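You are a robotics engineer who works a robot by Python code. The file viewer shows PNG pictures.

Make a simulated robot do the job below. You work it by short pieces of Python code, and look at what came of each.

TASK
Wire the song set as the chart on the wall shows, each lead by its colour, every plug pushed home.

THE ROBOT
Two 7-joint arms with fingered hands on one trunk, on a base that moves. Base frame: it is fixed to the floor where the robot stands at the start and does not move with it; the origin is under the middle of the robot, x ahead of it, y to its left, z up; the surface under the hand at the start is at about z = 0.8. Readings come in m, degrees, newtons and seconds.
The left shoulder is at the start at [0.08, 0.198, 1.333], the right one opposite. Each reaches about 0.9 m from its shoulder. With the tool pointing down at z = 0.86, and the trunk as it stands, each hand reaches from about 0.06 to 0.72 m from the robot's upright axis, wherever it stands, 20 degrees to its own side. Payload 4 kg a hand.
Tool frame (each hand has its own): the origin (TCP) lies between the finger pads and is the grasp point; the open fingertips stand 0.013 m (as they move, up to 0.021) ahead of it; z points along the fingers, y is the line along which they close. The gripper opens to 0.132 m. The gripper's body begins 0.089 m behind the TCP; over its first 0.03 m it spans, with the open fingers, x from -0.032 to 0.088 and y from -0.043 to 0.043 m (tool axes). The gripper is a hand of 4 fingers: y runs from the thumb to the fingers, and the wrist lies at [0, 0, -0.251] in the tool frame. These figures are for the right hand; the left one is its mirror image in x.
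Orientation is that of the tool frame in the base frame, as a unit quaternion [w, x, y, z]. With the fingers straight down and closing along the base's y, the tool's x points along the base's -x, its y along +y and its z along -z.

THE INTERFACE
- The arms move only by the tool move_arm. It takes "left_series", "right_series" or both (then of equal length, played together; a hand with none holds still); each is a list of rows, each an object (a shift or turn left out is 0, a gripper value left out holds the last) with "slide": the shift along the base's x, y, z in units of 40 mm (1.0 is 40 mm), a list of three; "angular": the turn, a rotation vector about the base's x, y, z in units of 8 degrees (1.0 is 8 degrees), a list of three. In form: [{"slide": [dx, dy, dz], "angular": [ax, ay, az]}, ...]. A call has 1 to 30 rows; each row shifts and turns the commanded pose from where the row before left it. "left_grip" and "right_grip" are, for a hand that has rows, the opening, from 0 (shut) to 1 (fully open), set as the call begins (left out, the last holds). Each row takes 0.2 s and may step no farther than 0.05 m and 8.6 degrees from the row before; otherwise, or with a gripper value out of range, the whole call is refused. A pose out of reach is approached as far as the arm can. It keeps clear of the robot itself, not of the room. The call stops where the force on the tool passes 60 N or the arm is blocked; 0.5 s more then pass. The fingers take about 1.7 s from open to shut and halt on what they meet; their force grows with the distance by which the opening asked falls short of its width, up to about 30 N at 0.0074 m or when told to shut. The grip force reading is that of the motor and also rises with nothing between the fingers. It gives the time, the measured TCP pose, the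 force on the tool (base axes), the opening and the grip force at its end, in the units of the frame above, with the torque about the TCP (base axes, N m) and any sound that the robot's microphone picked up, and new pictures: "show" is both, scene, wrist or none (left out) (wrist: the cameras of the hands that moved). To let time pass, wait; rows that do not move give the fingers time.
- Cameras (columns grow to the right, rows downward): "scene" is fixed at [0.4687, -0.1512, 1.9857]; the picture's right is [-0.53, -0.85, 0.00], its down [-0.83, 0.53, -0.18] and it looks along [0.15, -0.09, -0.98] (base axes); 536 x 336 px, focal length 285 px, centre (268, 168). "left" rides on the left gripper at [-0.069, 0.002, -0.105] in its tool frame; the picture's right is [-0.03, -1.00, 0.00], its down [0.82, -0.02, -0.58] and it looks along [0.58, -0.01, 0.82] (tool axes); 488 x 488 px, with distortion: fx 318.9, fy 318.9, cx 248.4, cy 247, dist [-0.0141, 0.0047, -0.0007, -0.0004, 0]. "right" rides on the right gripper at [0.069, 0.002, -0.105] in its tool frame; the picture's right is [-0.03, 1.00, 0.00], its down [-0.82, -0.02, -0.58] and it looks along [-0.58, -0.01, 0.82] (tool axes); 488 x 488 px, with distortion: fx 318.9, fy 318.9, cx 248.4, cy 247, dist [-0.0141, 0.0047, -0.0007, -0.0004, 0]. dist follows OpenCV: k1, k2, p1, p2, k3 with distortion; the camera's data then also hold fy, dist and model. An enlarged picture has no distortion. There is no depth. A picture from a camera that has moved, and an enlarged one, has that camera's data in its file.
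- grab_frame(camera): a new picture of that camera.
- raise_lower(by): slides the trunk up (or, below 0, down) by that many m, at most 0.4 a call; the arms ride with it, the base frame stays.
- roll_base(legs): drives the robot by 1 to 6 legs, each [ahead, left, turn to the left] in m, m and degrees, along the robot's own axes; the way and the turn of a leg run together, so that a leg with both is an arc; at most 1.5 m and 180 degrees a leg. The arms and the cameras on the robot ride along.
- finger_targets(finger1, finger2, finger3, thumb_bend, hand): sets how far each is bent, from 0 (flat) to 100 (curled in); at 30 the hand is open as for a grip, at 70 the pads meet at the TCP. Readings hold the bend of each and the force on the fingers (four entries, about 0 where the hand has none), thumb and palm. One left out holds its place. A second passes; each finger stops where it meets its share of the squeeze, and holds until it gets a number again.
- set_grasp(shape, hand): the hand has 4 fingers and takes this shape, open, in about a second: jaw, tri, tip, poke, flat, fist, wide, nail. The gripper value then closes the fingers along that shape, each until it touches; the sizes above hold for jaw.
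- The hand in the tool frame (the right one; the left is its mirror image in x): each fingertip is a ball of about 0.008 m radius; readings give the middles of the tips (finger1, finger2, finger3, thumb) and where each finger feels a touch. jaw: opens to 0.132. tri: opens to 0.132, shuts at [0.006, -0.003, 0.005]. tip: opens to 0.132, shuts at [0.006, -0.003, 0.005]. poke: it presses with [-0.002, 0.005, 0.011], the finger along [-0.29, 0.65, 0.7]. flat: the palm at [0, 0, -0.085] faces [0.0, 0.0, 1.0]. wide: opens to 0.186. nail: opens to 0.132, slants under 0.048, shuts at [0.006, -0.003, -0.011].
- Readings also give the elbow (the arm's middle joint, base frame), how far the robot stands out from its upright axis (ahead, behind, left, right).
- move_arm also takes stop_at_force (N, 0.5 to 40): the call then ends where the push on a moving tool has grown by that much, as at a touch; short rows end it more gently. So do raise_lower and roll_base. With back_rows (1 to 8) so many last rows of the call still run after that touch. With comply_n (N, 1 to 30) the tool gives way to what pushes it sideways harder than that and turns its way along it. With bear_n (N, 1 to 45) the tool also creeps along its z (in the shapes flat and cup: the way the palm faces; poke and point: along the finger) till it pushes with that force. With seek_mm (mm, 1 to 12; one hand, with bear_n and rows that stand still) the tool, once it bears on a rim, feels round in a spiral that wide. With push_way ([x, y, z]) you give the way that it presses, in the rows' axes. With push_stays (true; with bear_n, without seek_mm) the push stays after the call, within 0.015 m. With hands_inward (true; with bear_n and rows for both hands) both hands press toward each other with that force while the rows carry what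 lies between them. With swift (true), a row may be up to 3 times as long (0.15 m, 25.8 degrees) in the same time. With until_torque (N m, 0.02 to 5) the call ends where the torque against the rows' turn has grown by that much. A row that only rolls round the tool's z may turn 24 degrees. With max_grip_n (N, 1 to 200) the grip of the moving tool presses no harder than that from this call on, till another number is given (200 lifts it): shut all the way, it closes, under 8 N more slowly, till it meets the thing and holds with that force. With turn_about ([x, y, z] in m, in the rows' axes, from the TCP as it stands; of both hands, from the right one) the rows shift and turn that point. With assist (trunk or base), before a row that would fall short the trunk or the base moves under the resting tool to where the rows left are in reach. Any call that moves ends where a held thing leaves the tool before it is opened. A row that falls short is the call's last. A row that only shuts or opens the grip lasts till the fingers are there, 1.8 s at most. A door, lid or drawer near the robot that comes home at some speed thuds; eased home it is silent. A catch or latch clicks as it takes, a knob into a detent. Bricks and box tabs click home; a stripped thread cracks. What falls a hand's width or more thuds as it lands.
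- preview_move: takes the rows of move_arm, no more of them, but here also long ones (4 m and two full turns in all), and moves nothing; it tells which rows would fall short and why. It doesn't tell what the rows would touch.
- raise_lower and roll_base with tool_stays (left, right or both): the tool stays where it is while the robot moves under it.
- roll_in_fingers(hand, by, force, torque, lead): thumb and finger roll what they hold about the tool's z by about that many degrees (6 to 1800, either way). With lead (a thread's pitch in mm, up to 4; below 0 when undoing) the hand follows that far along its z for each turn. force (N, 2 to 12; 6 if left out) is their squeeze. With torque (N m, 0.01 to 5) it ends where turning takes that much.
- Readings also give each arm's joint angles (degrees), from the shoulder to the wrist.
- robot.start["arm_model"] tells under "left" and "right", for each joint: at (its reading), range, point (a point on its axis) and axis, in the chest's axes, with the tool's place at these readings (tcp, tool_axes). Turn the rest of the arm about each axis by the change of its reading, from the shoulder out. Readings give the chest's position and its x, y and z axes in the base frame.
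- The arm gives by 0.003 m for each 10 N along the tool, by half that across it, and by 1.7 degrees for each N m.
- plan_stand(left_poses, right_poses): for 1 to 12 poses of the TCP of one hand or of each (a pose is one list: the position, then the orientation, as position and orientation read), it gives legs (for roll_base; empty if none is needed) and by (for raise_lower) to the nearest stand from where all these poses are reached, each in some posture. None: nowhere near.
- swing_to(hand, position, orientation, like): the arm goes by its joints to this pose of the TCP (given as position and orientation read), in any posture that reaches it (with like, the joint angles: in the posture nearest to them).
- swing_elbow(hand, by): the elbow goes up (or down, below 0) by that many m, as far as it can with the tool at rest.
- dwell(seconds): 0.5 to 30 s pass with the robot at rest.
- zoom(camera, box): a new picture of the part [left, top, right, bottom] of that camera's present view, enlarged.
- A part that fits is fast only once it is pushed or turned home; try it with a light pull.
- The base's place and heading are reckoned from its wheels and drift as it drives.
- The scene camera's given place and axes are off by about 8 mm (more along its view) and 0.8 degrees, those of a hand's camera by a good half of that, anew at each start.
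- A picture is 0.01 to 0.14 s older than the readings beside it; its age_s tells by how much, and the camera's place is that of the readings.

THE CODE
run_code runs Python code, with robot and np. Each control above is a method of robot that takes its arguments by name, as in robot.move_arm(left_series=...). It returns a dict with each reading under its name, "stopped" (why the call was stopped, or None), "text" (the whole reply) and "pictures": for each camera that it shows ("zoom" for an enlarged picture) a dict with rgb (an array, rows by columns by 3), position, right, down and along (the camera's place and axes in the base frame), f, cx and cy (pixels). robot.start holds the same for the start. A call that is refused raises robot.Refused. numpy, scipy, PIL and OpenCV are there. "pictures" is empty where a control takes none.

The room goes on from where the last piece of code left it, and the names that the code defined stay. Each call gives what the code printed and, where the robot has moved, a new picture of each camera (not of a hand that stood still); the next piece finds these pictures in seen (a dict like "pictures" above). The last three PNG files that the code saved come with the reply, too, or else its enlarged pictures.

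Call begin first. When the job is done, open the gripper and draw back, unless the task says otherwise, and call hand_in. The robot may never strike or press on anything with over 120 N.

Request:
begin()

```text
The code runs in /workdir/runs/start0.
time: 0.0
left_position: [0.381, 0.0761, 0.9875]
left_orientation: [-0.001, 0.0, 1.0, 0.0]
left_ft_force: [-0.5, 0.3, -0.8]
left_ft_torque: [-0.01, 0.0, 0.0]
left_width: 0.1318
left_grasp_force: 0.0
left_shape: jaw
left_bend: [30.0, 30.0, 30.0, 30.0]
left_finger forces: [0.0, 0.1, 0.0, 0.1, 0.0, 0.0]
left_fingertips: [[-0.0183, 0.0745, 0.0053], [0.0177, 0.073, 0.0049], [0.0185, -0.0748, 0.0058], [-0.0183, -0.0738, 0.0052]]
left_joint angles: [-22.0, -43.7, 93.6, 67.3, 108.5, 161.0, -139.5]
left_elbow: [0.112, 0.1845, 1.1288]
right_position: [0.3457, -0.1768, 0.9881]
right_orientation: [0.001, 0.001, 1.0, 0.0]
right_ft_force: [0.0, 0.8, -0.5]
right_ft_torque: [0.0, 0.01, -0.05]
right_width: 0.132
right_grasp_force: 0.0
right_shape: jaw
right_bend: [30.0, 30.0, 30.0, 30.0]
right_finger forces: [0.0, 0.0, 0.0, 0.0, 0.0, 0.0]
right_fingertips: [[0.0179, 0.0737, 0.005], [-0.0182, 0.0741, 0.0052], [-0.0178, -0.0741, 0.0052], [0.0181, -0.0735, 0.0057]]
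right_joint angles: [-4.4, -59.9, 93.8, 83.7, 107.4, 162.2, 21.8]
right_elbow: [0.0568, -0.1994, 1.1296]
trunk travel left (down, up): [-0.742, 0.098]
robot x, y, heading: [-0.0023, 0.004, 0.0]
stands out: [0.476, 0.275, 0.314, 0.275]
chest position: [0.0012, -0.0006, 1.332]
chest axes: [[1.0, 0.0, -0.0009], [0.0, 1.0, 0.0002], [0.0009, -0.0002, 1.0]]
at 0 s; pictures: scene, right, left
```

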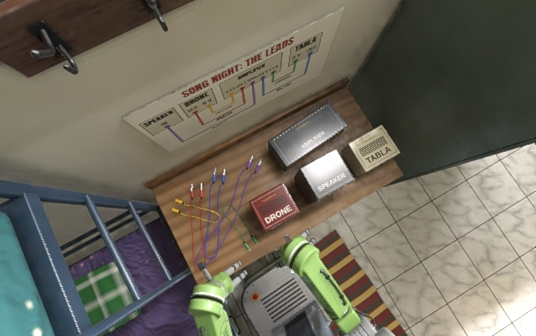

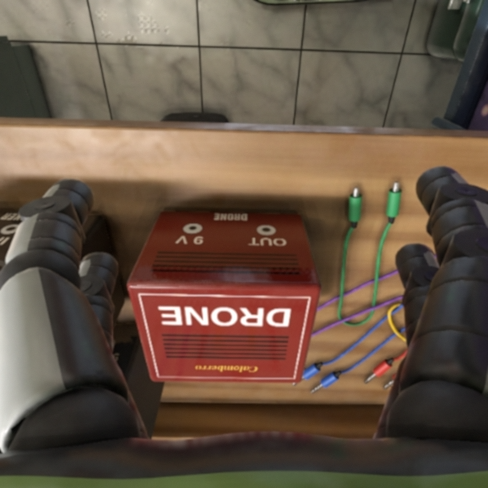

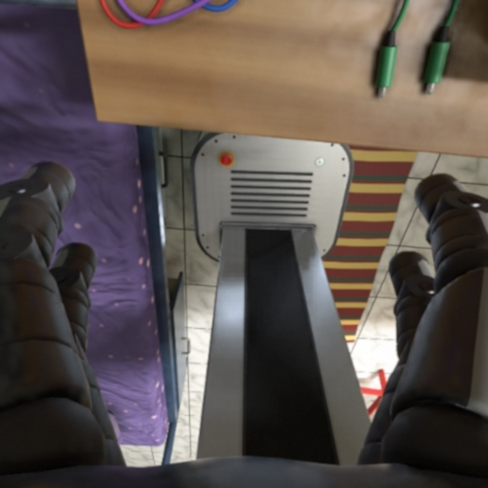

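```python
from PIL import Image
import cv2
def save(p,name):
    Image.fromarray(p['rgb']).save(name)
r=robot.zoom(camera='scene',box=[115,0,355,160]); save(r['pictures']['zoom'],'a.png'); print(r['text'])
r=robot.zoom(camera='scene',box=[150,140,290,280]); save(r['pictures']['zoom'],'b.png')
r=robot.zoom(camera='scene',box=[240,80,410,250]); save(r['pictures']['zoom'],'c.png')
print({k:v for k,v in r['pictures']['zoom'].items() if k!='rgb'}, r['pictures']['zoom']['rgb'].shape)
print(robot.start.keys())
print(robot.start['arm_model'])
for c in robot.start['pictures']:
    print(c,{k:v for k,v in robot.start['pictures'][c].items() if k!='rgb'})
```

```text
2.10 times; it has an f, cx and cy of its own
{'position': array([ 0.4687, -0.1512,  1.9857]), 'right': array([-0.5338, -0.8456,  0.    ]), 'down': array([-0.8322,  0.5254, -0.1772]), 'along': array([ 0.1498, -0.0946, -0.9842]), 'f': 563.7, 'cx': 155.3, 'cy': 173.9, 'age_s': 0.036} (336, 536, 3)
dict_keys(['stopped', 'text', 'time', 'left_position', 'left_orientation', 'left_ft_force', 'left_ft_torque', 'left_width', 'left_grasp_force', 'left_shape', 'left_bend', 'left_finger forces', 'left_fingertips', 'left_joint angles', 'left_elbow', 'right_position', 'right_orientation', 'right_ft_force', 'right_ft_torque', 'right_width', 'right_grasp_force', 'right_shape', 'right_bend', 'right_finger forces', 'right_fingertips', 'right_joint angles', 'right_elbow', 'trunk travel left (down, up)', 'robot x, y, heading', 'stands out', 'chest position', 'chest axes', 'pictures', 'arm_model'])
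{'left': {'at': [-21.96, -43.66, 93.63, 67.34, 108.53, 160.97, -139.51], 'range': [[-107.0, 107.0], [-66.0, 124.0], [-26.0, 95.0], [2.0, 147.0], [-164.0, 164.0], [-164.0, 164.0], [-172.0, 172.0]], 'point': [[0.0787, 0.1978, 0.1002], [0.0788, 0.1978, 0.0002], [-0.0286, 0.2411, -0.1214], [0.1122, 0.1844, -0.2017], [0.208, 0.1457, -0.1889], [0.3789, 0.0768, -0.0935], [0.3789, 0.0768, -0.1635]], 'axis': [[-0.0009, 0.0002, 1.0], [-0.374, -0.9274, -0.0002], [-0.374, -0.9274, -0.0002], [-0.374, -0.9274, -0.0002], [-0.8237, 0.3322, -0.4595], [-0.659, 0.5623, 0.4995], [-0.0009, 0.0002, 1.0]], 'slides': [False, False, False, False, False, False, False], 'tcp': [0.3791, 0.0768, -0.3449], 'tool_axes': [[-1.0, -0.0001, -0.0009], [-0.0001, 1.0, -0.0002], [0.0009, -0.0002, -1.0]]}, 'right': {'at': [-4.38, -59.93, 93.85, 83.71, 107.41, 162.18, 21.78], 'range': [[-107.0, 107.0], [-66.0, 124.0], [-26.0, 95.0], [2.0, 147.0], [-164.0, 164.0], [-164.0, 164.0], [-172.0, 172.0]], 'point': [[0.0787, -0.1973, 0.1003], [0.0788, -0.1973, 0.0002], [-0.066, -0.2084, -0.084], [0.0573, -0.199, -0.2032], [0.1602, -0.1911, -0.1897], [0.3434, -0.177, -0.0933], [0.3435, -0.177, -0.1633]], 'axis': [[0.0009, -0.0002, -1.0], [0.0764, -0.9971, 0.0003], [0.0764, -0.9971, 0.0003], [0.0764, -0.9971, 0.0003], [0.8829, 0.0678, 0.4646], [0.8046, 0.3213, -0.4994], [0.001, -0.0001, -1.0]], 'slides': [False, False, False, False, False, False, False], 'tcp': [0.3437, -0.177, -0.3447], 'tool_axes': [[-1.0, 0.0, -0.001], [0.0, 1.0, -0.0001], [0.001, -0.0001, -1.0]]}}
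scene {'position': array([ 0.4687, -0.1512,  1.9857]), 'right': array([-0.5338, -0.8456,  0.    ]), 'down': array([-0.8322,  0.5254, -0.1772]), 'along': array([ 0.1498, -0.0946, -0.9842]), 'f': 285.2, 'cx': 268.0, 'cy': 168.0, 'age_s': 0.036}
right {'position': array([ 0.2756, -0.1755,  1.0926]), 'right': array([0.0249, 0.9997, 0.001 ]), 'down': array([ 0.8171, -0.021 ,  0.5761]), 'along': array([ 0.5759, -0.0136, -0.8174]), 'f': 318.9, 'cx': 248.4, 'cy': 247.0, 'fy': 318.9, 'dist': array([-0.0141,  0.0047, -0.0007, -0.0004,  0.    ]), 'model': 'radial', 'age_s': 0.044}
left {'position': array([0.4513, 0.0778, 1.0909]), 'right': array([ 0.0252, -0.9997, -0.0014]), 'down': array([-0.8148, -0.0213,  0.5793]), 'along': array([-0.5791, -0.0135, -0.8151]), 'f': 318.9, 'cx': 248.4, 'cy': 247.0, 'fy': 318.9, 'dist': array([-0.0141,  0.0047, -0.0007, -0.0004,  0.    ]), 'model': 'radial', 'age_s': 0.057}
at 0 s; pictures: a.png, b.png, c.png
```

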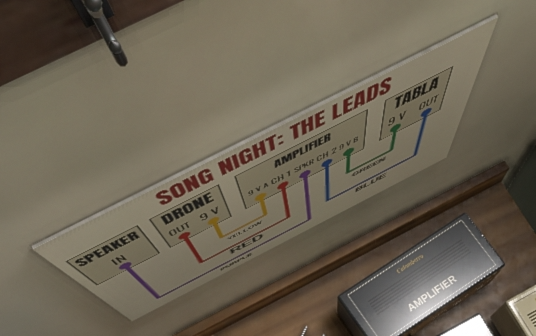

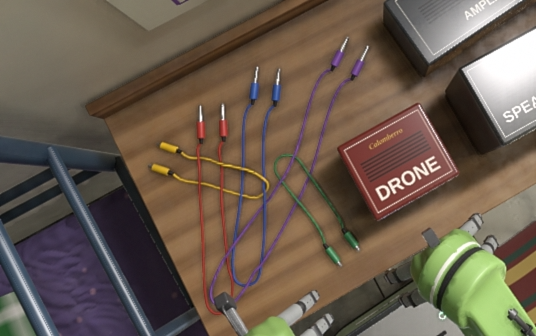

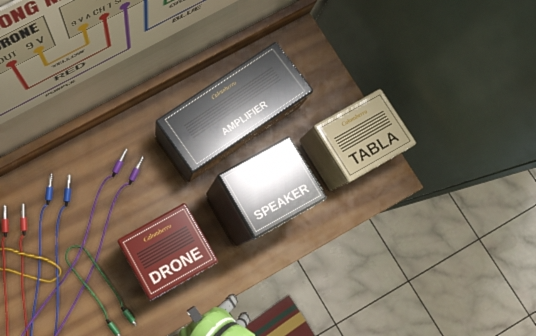

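```python
r=robot.zoom(camera='scene',box=[210,30,330,115]); save(r['pictures']['zoom'],'a.png'); print(r['text'])
r=robot.zoom(camera='scene',box=[135,70,255,150]); save(r['pictures']['zoom'],'b.png')
r=robot.zoom(camera='right',box=[130,160,430,400]); save(r['pictures']['zoom'],'c.png')
```

```text
3.95 times; it has an f, cx and cy of its own
at 0 s; pictures: a.png, b.png, c.png
```

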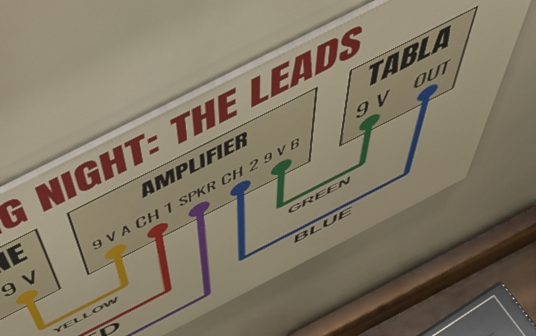

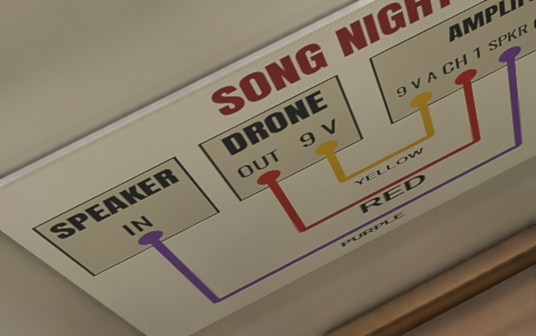

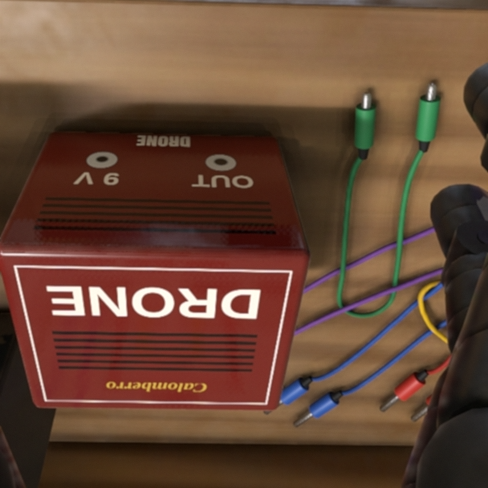

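```python
from scipy.spatial.transform import Rotation as Rot
import time
def ray(p,u,v):
    fx=p['f']; fy=p.get('fy',fx)
    if 'dist' in p and p['dist'] is not None:
        K=np.array([[fx,0,p['cx']],[0,fy,p['cy']],[0,0,1]])
        x,y=cv2.undistortPoints(np.array([[[u,v]]],float),K,np.array(p['dist']))[0,0]
    else:
        x=(u-p['cx'])/fx; y=(v-p['cy'])/fy
    d=p['along']+x*p['right']+y*p['down']
    return np.array(p['position']),d/np.linalg.norm(d)
def hit(p,u,v,z):
    o,d=ray(p,u,v); return o+d*(z-o[2])/d[2]
def proj(p,P):
    P=np.atleast_2d(P)-p['position']
    X=P@p['right'];Y=P@p['down'];Z=P@p['along']
    x=X/Z;y=Y/Z
    if 'dist' in p and p['dist'] is not None:
        k1,k2,p1,p2,k3=p['dist']; r2=x*x+y*y
        f=1+k1*r2+k2*r2*r2+k3*r2**3
        x,y=x*f+2*p1*x*y+p2*(r2+2*x*x), y*f+p1*(r2+2*y*y)+2*p2*x*y
    return np.stack([p['cx']+p['f']*x,p['cy']+p.get('fy',p['f'])*y],1)
def tri(obs):
    A=np.zeros((3,3));b=np.zeros(3)
    for p,u,v in obs:
        o,d=ray(p,u,v); M=np.eye(3)-np.outer(d,d); A+=M;b+=M@o
    X=np.linalg.solve(A,b)
    return X,[np.round(proj(p,X)[0]-[u,v],1) for p,u,v in obs]
def topview(p,z,xr,yr,res=0.001,grid=0.05):
    xs=np.arange(xr[1],xr[0],-res); ys=np.arange(yr[1],yr[0],-res)
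    X,Y=np.meshgrid(xs,ys,indexing='ij')
    uv=proj(p,np.stack([X.ravel(),Y.ravel(),np.full(X.size,z)],1)).astype(np.float32)
    im=cv2.remap(p['rgb'],uv[:,0].reshape(X.shape),uv[:,1].reshape(X.shape),cv2.INTER_CUBIC)
    im=np.ascontiguousarray(im)
    if grid:
        ov=im.copy()
        for x in np.arange(np.ceil(xr[0]/grid)*grid,xr[1],grid):
            i=int(round((xr[1]-x)/res)); cv2.line(ov,(0,i),(im.shape[1],i),(255,255,255),1); cv2.putText(im,'%.2f'%x,(2,i-2),0,0.4,(0,255,255),1); cv2.putText(ov,'%.2f'%x,(2,i-2),0,0.4,(0,255,255),1)
        for y in np.arange(np.ceil(yr[0]/grid)*grid,yr[1],grid):
            j=int(round((yr[1]-y)/res)); cv2.line(ov,(j,0),(j,im.shape[0]),(255,255,255),1); cv2.putText(im,'%.2f'%y,(j+2,12),0,0.4,(0,255,255),1); cv2.putText(ov,'%.2f'%y,(j+2,12),0,0.4,(0,255,255),1)
        im=cv2.addWeighted(im,0.8,ov,0.2,0)
    return im
def savei(im,name): Image.fromarray(im).save(name)
r=robot.zoom(camera='scene',box=[135,60,425,290]); sc0=r['pictures']['zoom']
savei(topview(sc0,0.8,(0.2,0.9),(-0.8,0.4),0.001),'a.png')
r=robot.zoom(camera='scene',box=[150,140,290,280]); sc1=r['pictures']['zoom']
savei(topview(sc1,0.8,(0.3,0.85),(-0.3,0.35),0.0007),'b.png')
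```

```text
at 0 s; pictures: a.png, b.png
```

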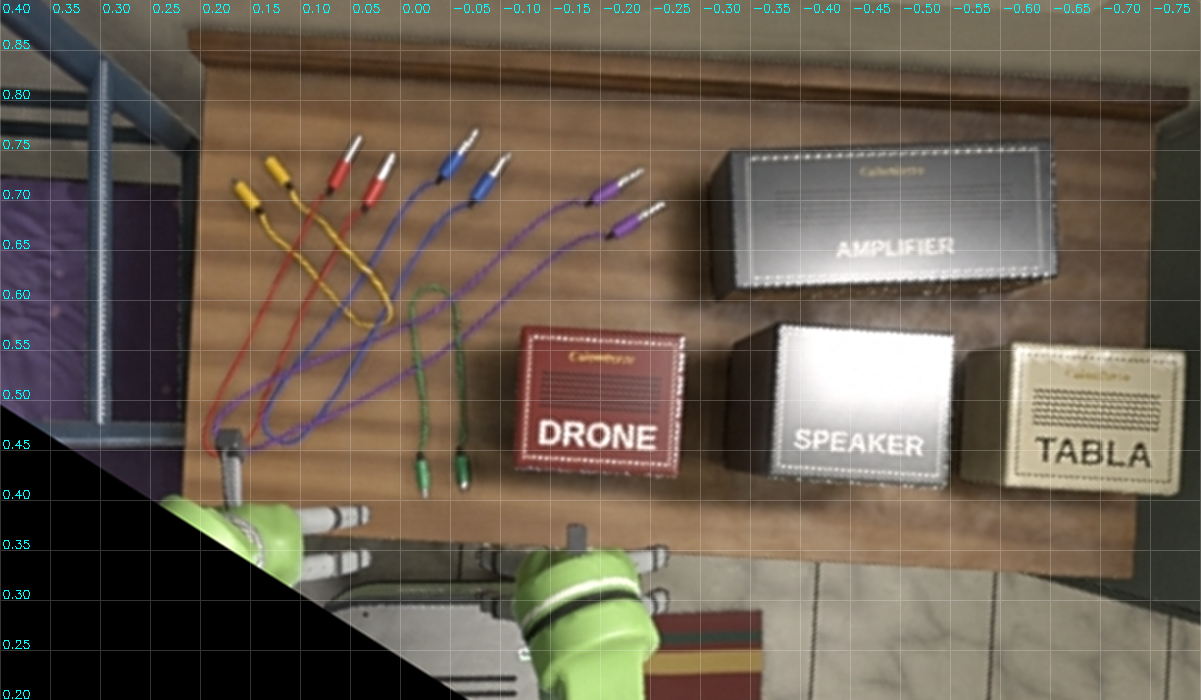

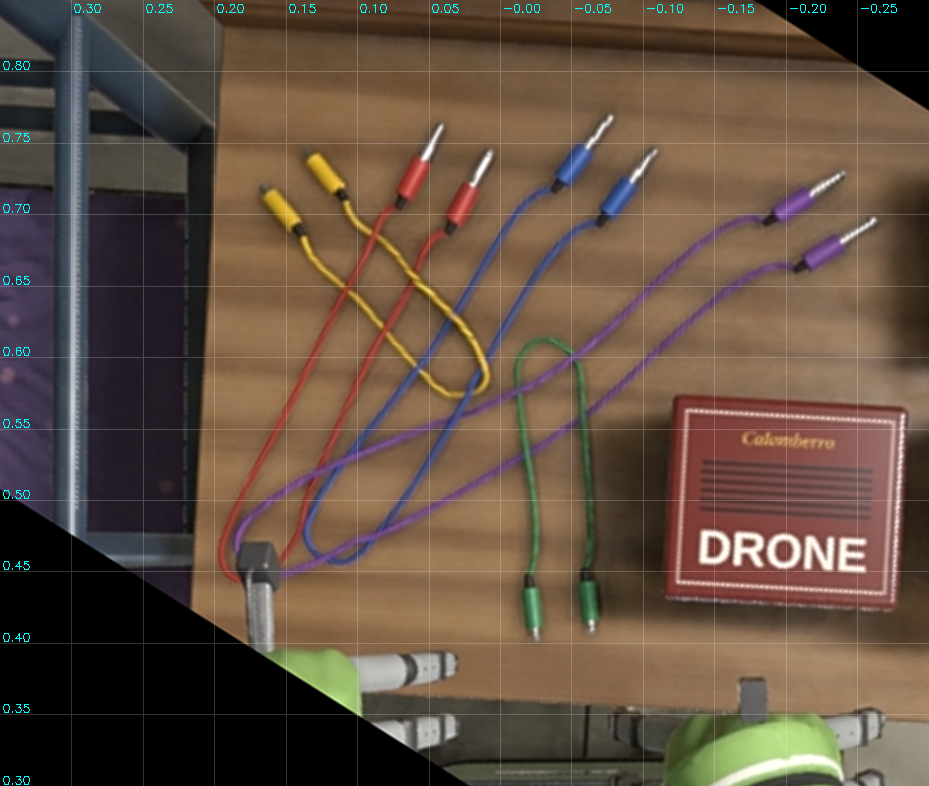

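```python
S={'last':robot.start}
def upd(r):
    if 'right_position' in r: S['last']=r
    return r
def q2R(q): return Rot.from_quat([q[1],q[2],q[3],q[0]])
def R2q(R):
    q=R.as_quat(); return [float(q[3]),float(q[0]),float(q[1]),float(q[2])]
def pose(h):
    r=S['last']; return np.array(r[h+'_position'],float),q2R(r[h+'_orientation'])
def mkrows(p0,R0,p1,R1,step=0.04,astep=7.5,n=None):
    d=np.array(p1,float)-p0; rv=np.degrees((R1*R0.inv()).as_rotvec())
    if n is None: n=max(1,int(np.ceil(max(np.linalg.norm(d)/step,np.linalg.norm(rv)/astep))))
    return [{'slide':[float(a) for a in d/n/0.04],'angular':[float(a) for a in rv/n/8]} for _ in range(n)]
Z={'slide':[0,0,0],'angular':[0,0,0]}
def brief(r,h):
    print(' ',h,'pos',np.round(r[h+'_position'],4),'F',r[h+'_ft_force'],'T',r[h+'_ft_torque'],'w',r[h+'_width'],'gf',r[h+'_grasp_force'],'J',r[h+'_joint angles'],'stopped:',r['stopped'])
def mv(h,rows,grip=None,quiet=False,**kw):
    a={h+'_series':rows}
    if grip is not None: a[h+'_grip']=float(grip)
    r=upd(robot.move_arm(**a,**kw))
    if not quiet: brief(r,h)
    return r
def goto(h,p1=None,R1=None,step=0.04,astep=7.5,grip=None,quiet=False,**kw):
    p0,R0=pose(h)
    if p1 is None: p1=p0
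    if R1 is None: R1=R0
    rows=mkrows(p0,R0,p1,R1,step,astep)
    for i in range(0,len(rows),30):
        r=mv(h,rows[i:i+30],grip,quiet=True,**kw)
        if r['stopped']: break
    p,R=pose(h)
    if not quiet:
        brief(r,h); print('   err mm',np.round((p-p1)*1000,1),'deg',round(np.degrees((R*R1.inv()).magnitude()),2))
    return r
def prev(h,p1,R1):
    p0,R0=pose(h)
    rows=mkrows(p0,R0,p1,R1,0.06,12)
    if len(rows)>30: rows=mkrows(p0,R0,p1,R1,n=30)
    r=robot.preview_move(**{h+'_series':rows}); print(r['text']); return r
Rdown=q2R([0,0,1,0])
def Rz(a): return Rot.from_euler('z',a,degrees=True)
def Ry(a): return Rot.from_euler('y',a,degrees=True)
def Rx(a): return Rot.from_euler('x',a,degrees=True)
def grab(c):
    return robot.grab_frame(camera=c)['pictures'][c]
def zoom(c,box):
    return robot.zoom(camera=c,box=[int(b) for b in box])['pictures']['zoom']
pr=robot.start['pictures']['right']; ps=robot.start['pictures']['scene']
def fromtop(u,v,xr,yr,res): return np.array([xr[1]-v*res,yr[1]-u*res,0.8])
for (u,v),(a,b) in zip([(319,286),(128,284),(151,381),(300,382)],[(667,597),(897,609),(907,409),(676,396)]):
    P=fromtop(a,b,(0.3,0.85),(-0.3,0.35),0.0007); uv=proj(sc1,P)[0]
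    print(tri([(pr,u,v),(sc1,*uv)]))
for (u,v),(a,b) in zip([(355,208),(394,203),(313,371),(331,380)],[(589,600),(533,608),(619,197),(574,166)]):
    P=fromtop(a,b,(0.3,0.85),(-0.3,0.35),0.0007); uv=proj(sc1,P)[0]
    print(tri([(pr,u,v),(sc1,*uv)]))
prev('right',[0.33,-0.40,1.12],Rdown)
```

```text
(array([ 0.43648524, -0.12349721,  0.91553753]), [array([ 4.5, -0.9]), array([ 1.5, -1.6])])
(array([ 0.42798182, -0.26562231,  0.91988164]), [array([0.8, 0.2]), array([ 0.4, -0. ])])
(array([ 0.5536543 , -0.27353787,  0.91782099]), [array([2.1, 0.2]), array([ 1.2, -0.3])])
(array([ 0.56310995, -0.12898947,  0.91485151]), [array([ 3.2, -0.3]), array([ 1.6, -1.3])])
(array([ 0.43188411, -0.0661718 ,  0.80312998]), [array([ 3.9, -1.5]), array([ 1.3, -2.1])])
(array([ 0.42691764, -0.02696589,  0.80243477]), [array([ 4.2, -2. ]), array([ 1.1, -2.5])])
(array([ 0.71125247, -0.08560394,  0.80559224]), [array([ 1.3, -0.2]), array([ 0.9, -0.7])])
(array([ 0.73264296, -0.05516111,  0.80765951]), [array([ 1.8, -0.2]), array([ 1.2, -1.1])])
right hand would fall short: row 1, 2, 3, 4, 5 (row 1: joint 3, 6 at its end (1 is at the shoulder); short by 0.036 m and 0.0 degrees; no clear posture reaches the last pose from here; it does with the base 0.0 m ahead and 0.2 to the left; with assist the robot looks for a place from which the rows are in reach)
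right fingertips at the last pose, as now bent (base frame): [[0.311, -0.326, 1.114], [0.347, -0.326, 1.114], [0.347, -0.474, 1.114], [0.311, -0.474, 1.114]]
at 0 s; pictures: scene
```

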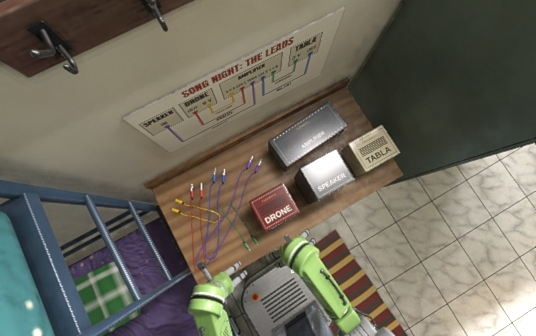

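```python
AM=robot.start['arm_model']
from scipy.optimize import least_squares
def rodr(ax,th):
    K=np.array([[0,-ax[2],ax[1]],[ax[2],0,-ax[0]],[-ax[1],ax[0],0]])
    return np.eye(3)+np.sin(th)*K+(1-np.cos(th))*K@K
_M={h:dict(at=np.array(AM[h]['at']),P=np.array(AM[h]['point']),A=np.array([np.array(a)/np.linalg.norm(a) for a in AM[h]['axis']]),tcp=np.array(AM[h]['tcp']),T=np.array(AM[h]['tool_axes']).T,rng=np.array(AM[h]['range'])) for h in AM}
def chest():
    r=S['last']; return np.array(r['chest position']),np.array(r['chest axes']).T
def fk(h,q,ch=None,pts=False):
    m=_M[h]; R=np.eye(3); t=np.zeros(3); J=[]
    for i in range(7):
        J.append(R@m['P'][i]+t)
        Ri=rodr(m['A'][i],np.radians(q[i]-m['at'][i])); ti=m['P'][i]-Ri@m['P'][i]
        t=R@ti+t; R=R@Ri
    c,C=ch if ch is not None else chest()
    p=C@(R@m['tcp']+t)+c; Rt=C@R@m['T']
    if pts: return p,Rt,np.array([C@j+c for j in J])
    return p,Rt
def ik(h,p,R,q0=None,ch=None,margin=2,w=1e-4):
    m=_M[h]
    if q0 is None: q0=np.array(S['last'][h+'_joint angles'])
    lo=m['rng'][:,0]+margin; hi=m['rng'][:,1]-margin
    q0=np.clip(q0,lo+1e-3,hi-1e-3); Rm=R.as_matrix()
    if ch is None: ch=chest()
    def f(q):
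        pp,RR=fk(h,q,ch)
        return np.r_[(pp-p),0.2*(RR-Rm).ravel()/1.414,w*np.radians(q-q0)]
    s=least_squares(f,q0,bounds=(lo,hi),x_scale=50,max_nfev=80)
    pp,RR=fk(h,s.x,ch)
    return s.x,np.linalg.norm(pp-p),np.degrees(Rot.from_matrix(RR@Rm.T).magnitude())
def ikall(h,p,R,ch=None,n=12,margin=2):
    m=_M[h]; out=[]; rs=np.random.RandomState(0)
    for k in range(n):
        q0=None if k==0 else rs.uniform(m['rng'][:,0],m['rng'][:,1])
        q,e,a=ik(h,p,R,q0,ch,margin)
        if e<0.002 and a<1: out.append(q)
    return out
print(fk('right',robot.start['right_joint angles'],pts=True))
t=time.time()
for tilt in (0,15,30,45):
  for p in ([0.33,-0.40,1.05],[0.45,-0.40,1.12],[0.5,-0.3,1.05]):
    q,e,a=ik('right',np.array(p),Ry(-tilt)*Rdown); print(tilt,p,np.round(q),round(e,4),round(a,1))
print(time.time()-t)
```

```text
(array([ 0.34448576, -0.17741244,  0.98668578]), array([[-1.00000074e+00,  2.55563462e-04, -5.22439109e-04],
       [ 2.55746171e-04,  9.99999975e-01,  1.86336792e-04],
       [ 5.22486731e-04,  1.86203184e-04, -1.00000078e+00]]), array([[ 0.07999027, -0.19792006,  1.43218971],
       [ 0.08000017, -0.19790004,  1.33208962],
       [-0.06482782, -0.20903039,  1.24794165],
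       [ 0.05832007, -0.19956675,  1.12858944],
       [ 0.16123645, -0.19163299,  1.14194437],
       [ 0.3445685 , -0.17748443,  1.23808604],
       [ 0.34456193, -0.17746438,  1.16808594]]))
0 [0.33, -0.4, 1.05] [ 39. -48.  93.  82. 108. 162. -21.] 0.0205 8.7
0 [0.45, -0.4, 1.12] [ 29.  -9.  93.  43. 108. 162. -11.] 0.0418 9.1
0 [0.5, -0.3, 1.05] [ 14.  -8.  93.  33. 108. 162.   4.] 0.0039 0.6
15 [0.33, -0.4, 1.05] [ 48. -50.  93.  86. 120. 162. -23.] 0.0017 0.7
15 [0.45, -0.4, 1.12] [ 34. -20.  93.  62. 118. 162. -10.] 0.0121 4.2
15 [0.5, -0.3, 1.05] [ 16. -20.  83.  66. 121. 151.  13.] 0.0 0.0
30 [0.33, -0.4, 1.05] [ 58. -53.  82. 101. 151. 143. -11.] 0.0 0.0
30 [0.45, -0.4, 1.12] [ 40. -27.  88.  78. 139. 149.   1.] 0.0 0.0
30 [0.5, -0.3, 1.05] [ 19. -30.  75.  87. 144. 129.  29.] 0.0 0.0
45 [0.33, -0.4, 1.05] [ 70. -15.  19. 140. 162. 154. -14.] 0.0 0.0
45 [0.45, -0.4, 1.12] [ 46. -24.  64. 103. 162. 135.  13.] 0.0 0.0
45 [0.5, -0.3, 1.05] [ 23. -34.  59. 106. 162. 107.  39.] 0.0 0.0
1.5272676944732666
at 0 s; pictures: none, as the robot has not moved
```

```python
r=upd(robot.raise_lower(by=0.09)); brief(r,'right')
goto('right',[0.31,-0.30,1.09],Ry(-20)*Rdown)
def up(p): return np.ascontiguousarray(p['rgb'][::-1,::-1])
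V=[grab('right')]
savei(cv2.resize(up(V[-1]),None,fx=2,fy=2,interpolation=cv2.INTER_CUBIC),'a.png')
```

```text
right pos [ 0.3456 -0.1764  1.0774] F [-0.4, 0.9, -1.0] T [0.0, 0.0, -0.01] w 0.132 gf 0.1 J [-4.4, -61.2, 96.0, 82.7, 107.8, 161.8, 22.2] stopped: None
  right pos [ 0.3328 -0.2203  1.082 ] F [-0.4, -0.1, 0.3] T [0.01, 0.0, -0.01] w 0.132 gf 0.0 J [5.5, -63.3, 84.8, 100.7, 114.8, 154.7, 18.9] stopped: None
   err mm [22.8 79.7 -8. ] deg 13.12
at 3 s; pictures: scene, right, left, a.png
```

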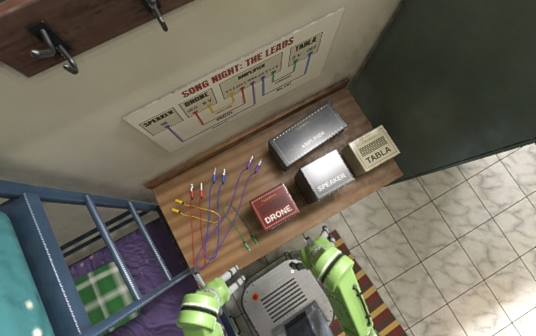

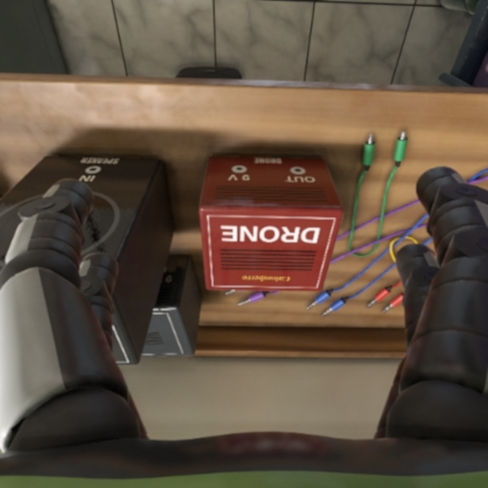

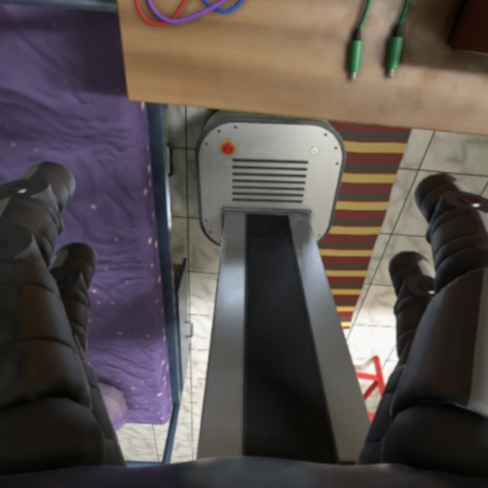

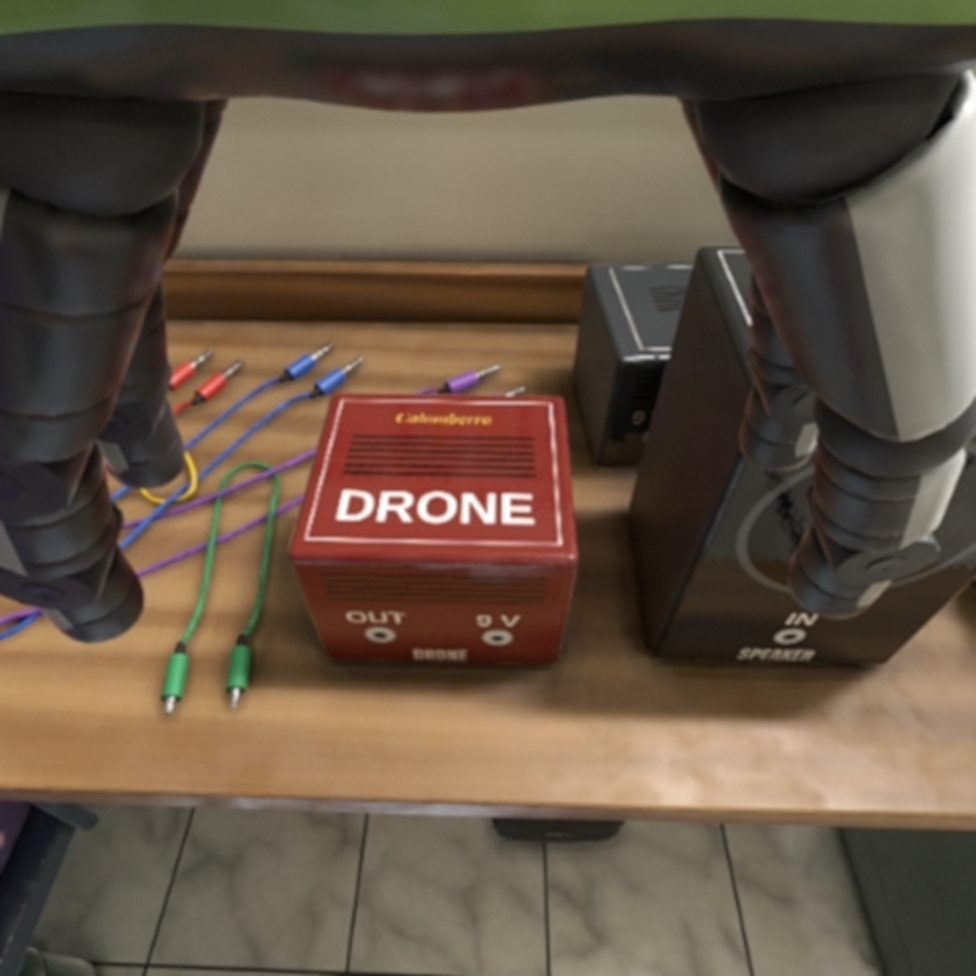

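```python
print(S['last']['text'])
prev('right',[0.31,-0.30,1.09],Ry(-20)*Rdown)
prev('right',[0.33,-0.25,1.12],Ry(-30)*Rdown)
```

```text
time: 3.0
left_position: [0.3806, 0.0754, 1.0766]
left_orientation: [-0.001, 0.0, 1.0, 0.0]
left_ft_force: [-0.5, 0.5, 0.0]
left_ft_torque: [-0.02, 0.02, 0.02]
left_width: 0.1318
left_grasp_force: 0.1
left_shape: jaw
left_bend: [30.0, 30.0, 30.0, 30.0]
left_finger forces: [0.0, 0.0, 0.0, 0.0, 0.0, 0.1]
left_fingertips: [[-0.0183, 0.0745, 0.0053], [0.0177, 0.073, 0.0049], [0.0185, -0.0748, 0.0058], [-0.0183, -0.0738, 0.0052]]
left_joint angles: [-21.9, -44.5, 95.9, 65.8, 109.0, 160.5, -139.1]
left_elbow: [0.1132, 0.1854, 1.2228]
right_position: [0.3328, -0.2203, 1.082]
right_orientation: [0.06, -0.001, 0.998, -0.001]
right_ft_force: [-0.4, -0.1, 0.3]
right_ft_torque: [0.01, 0.0, -0.01]
right_width: 0.132
right_grasp_force: 0.0
right_shape: jaw
right_bend: [30.0, 30.0, 30.0, 30.0]
right_finger forces: [0.1, 0.0, 0.0, 0.0, 0.1, 0.0]
right_fingertips: [[0.0179, 0.0737, 0.005], [-0.0182, 0.0741, 0.0052], [-0.0178, -0.0741, 0.0052], [0.0181, -0.0735, 0.0057]]
right_joint angles: [5.5, -63.3, 84.8, 100.7, 114.8, 154.7, 18.9]
right_elbow: [0.0212, -0.1915, 1.1998]
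right hand out of reach, approached as far as the arm can: row 2 (row 2: the arm would meet the robot's body; short by 0.02 m and 3.0 degrees)
right joints allow a turn about the tool's z of: [160.0, -190.0]
trunk travel left (down, up): [-0.827, 0.013]
robot x, y, heading: [-0.0023, 0.004, 0.0]
stands out: [0.476, 0.275, 0.314, 0.303]
chest position: [0.0004, 0.0005, 1.418]
chest axes: [[1.0, 0.0, -0.0005], [0.0, 1.0, 0.0003], [0.0005, -0.0003, 1.0]]
right hand would fall short: row 1, 2 (row 1: the arm would meet the robot's body; short by 0.042 m and 7.0 degrees; no clear posture reaches the last pose from here; it does with the base 0.1 m ahead and 0.0 to the left; it does with the tool turned by [-14.0, 0.0, -5.0] degrees about the base axes; with assist the robot looks for a place from which the rows are in reach)
right fingertips at the last pose, as now bent (base frame): [[0.294, -0.225, 1.079], [0.328, -0.225, 1.092], [0.328, -0.373, 1.091], [0.294, -0.373, 1.079]]
right hand would fall short: row 1, 2 (row 1: the arm would meet the robot's body; short by 0.024 m and 11.0 degrees; another posture of the arm reaches the last pose; with assist the robot looks for a place from which the rows are in reach)
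right fingertips at the last pose, as now bent (base frame): [[0.316, -0.175, 1.107], [0.348, -0.175, 1.125], [0.348, -0.323, 1.124], [0.316, -0.323, 1.106]]
at 3 s; pictures: scene
```

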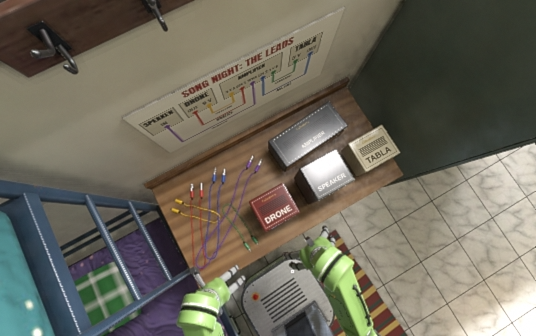

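```python
pl=grab('left'); psn=grab('scene')
savei(topview(pl,0.0,(-1.6,0.6),(-1.0,1.0),0.003,0.2),'a.png')
savei(topview(psn,0.0,(-0.8,1.0),(-1.6,1.0),0.003,0.2),'b.png')
z=zoom('right',[0,120,260,380]); savei(cv2.resize(up(z),None,fx=2,fy=2,interpolation=cv2.INTER_CUBIC),'c.png')
```

```text
at 3 s; pictures: a.png, b.png, c.png
```

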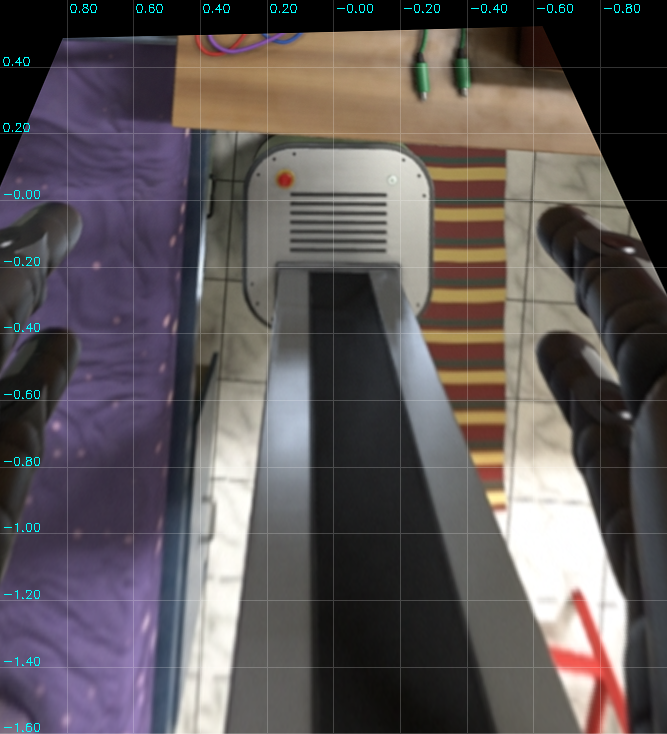

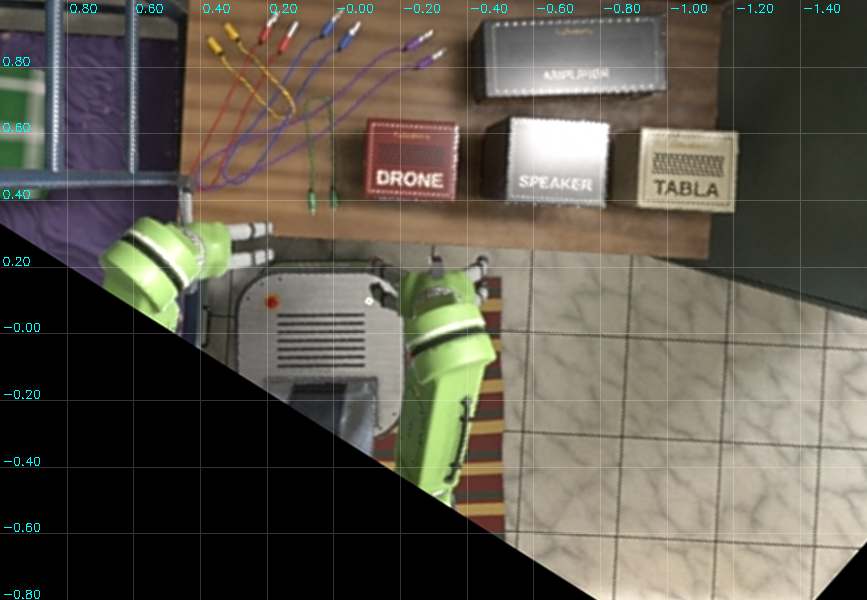

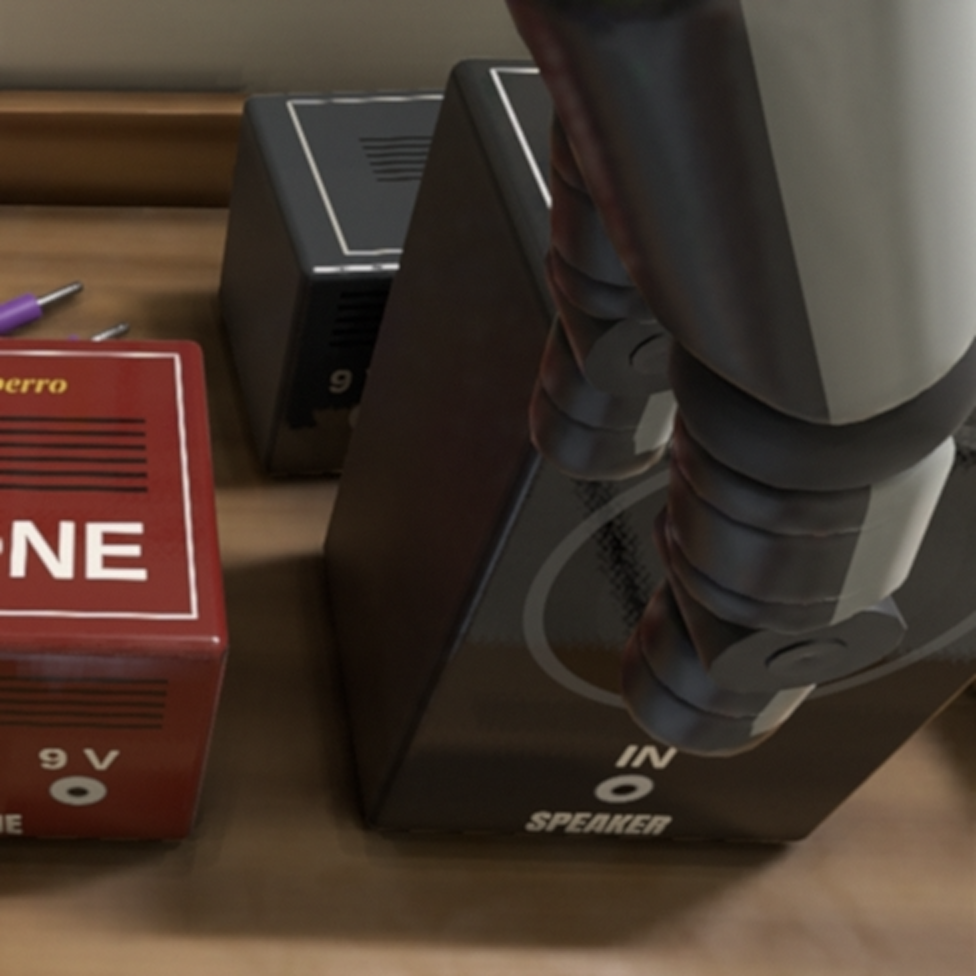

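```python
r=upd(robot.roll_base(legs=[[-0.16,0,0],[0,-0.24,0]])); print(r['robot x, y, heading'],r['stopped']); brief(r,'right')
p,R=pose('right')
goto('right',[0.27,-0.44,1.10],Ry(-20)*Rdown)
def shot(h,name,box=None,sc=2):
    p=grab(h) if box is None else zoom(h,box)
    savei(cv2.resize(up(p),None,fx=sc,fy=sc,interpolation=cv2.INTER_CUBIC),name); return p
V.append(shot('right','a.png'))
```

```text
[-0.1599, -0.2354, 0.2] None
  right pos [ 0.1731 -0.4584  1.0815] F [-0.3, 0.0, 0.5] T [-0.01, -0.01, 0.01] w 0.132 gf 0.1 J [5.5, -63.3, 84.9, 100.7, 114.7, 154.7, 18.9] stopped: None
  right pos [ 0.2699 -0.4383  1.1005] F [0.9, 0.7, 0.6] T [0.01, 0.02, 0.0] w 0.132 gf 0.2 J [0.8, -39.6, 69.9, 101.2, 122.6, 144.9, 31.7] stopped: None
   err mm [-0.1  1.7  0.5] deg 0.17
at 8 s; pictures: scene, right, left, a.png
```

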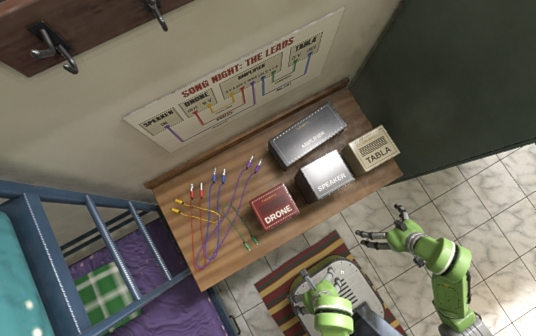

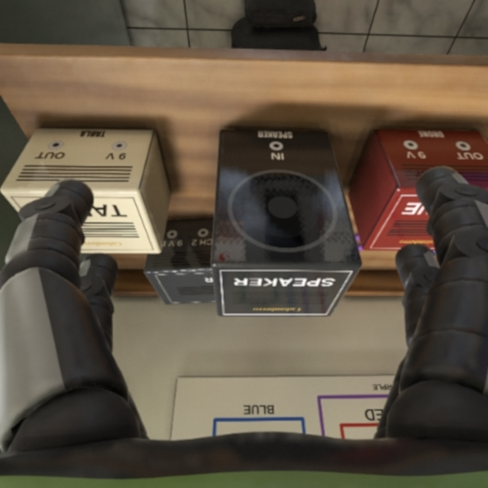

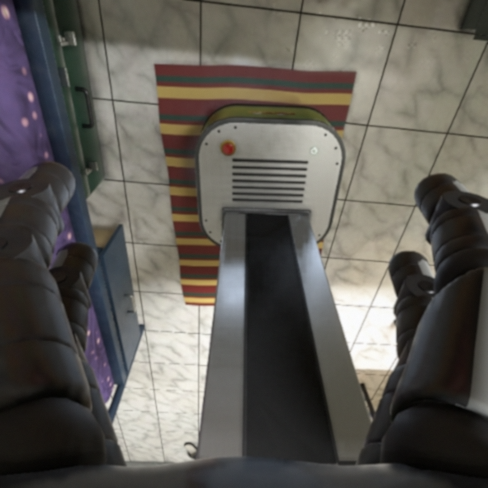

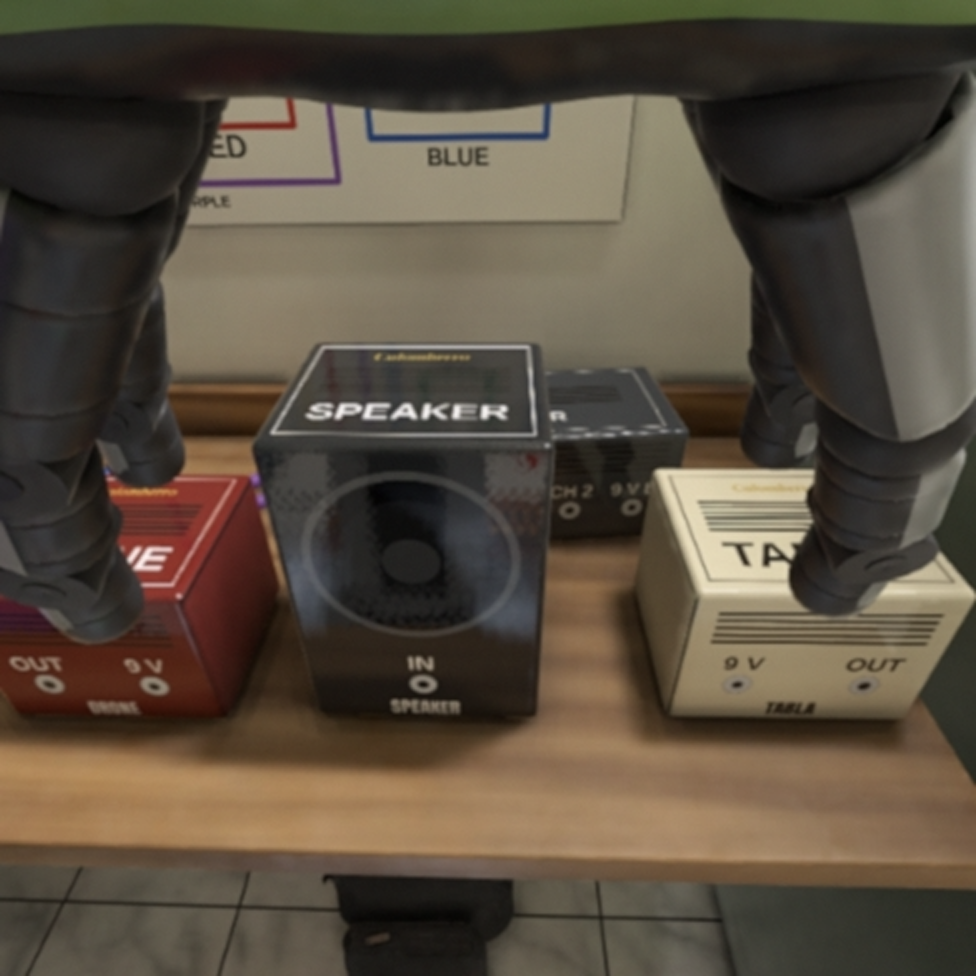

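```python
scI=zoom('scene',[240,80,410,250])
goto('right',[0.30,-0.58,1.08],Ry(-20)*Rdown)
V.append(shot('right','a.png'))
goto('right',[0.30,-0.28,1.08],Ry(-20)*Rdown)
V.append(shot('right','b.png'))
savei(cv2.resize(scI['rgb'],None,fx=2,fy=2,interpolation=cv2.INTER_CUBIC),'c.png')
```

```text
right pos [ 0.2986 -0.5813  1.0804] F [-0.4, -0.1, 0.4] T [-0.02, -0.03, 0.02] w 0.132 gf 0.1 J [26.7, -26.1, 65.8, 87.5, 135.6, 140.0, 13.9] stopped: None
   err mm [-1.4 -1.3  0.4] deg 0.18
  right pos [ 0.3018 -0.2773  1.0802] F [-0.5, -0.3, -0.3] T [0.02, 0.04, 0.0] w 0.132 gf 0.1 J [-28.2, -21.4, 60.1, 89.6, 113.7, 142.9, 57.1] stopped: None
   err mm [1.8 2.7 0.2] deg 0.23
at 11 s; pictures: scene, right, a.png, b.png, c.png
```

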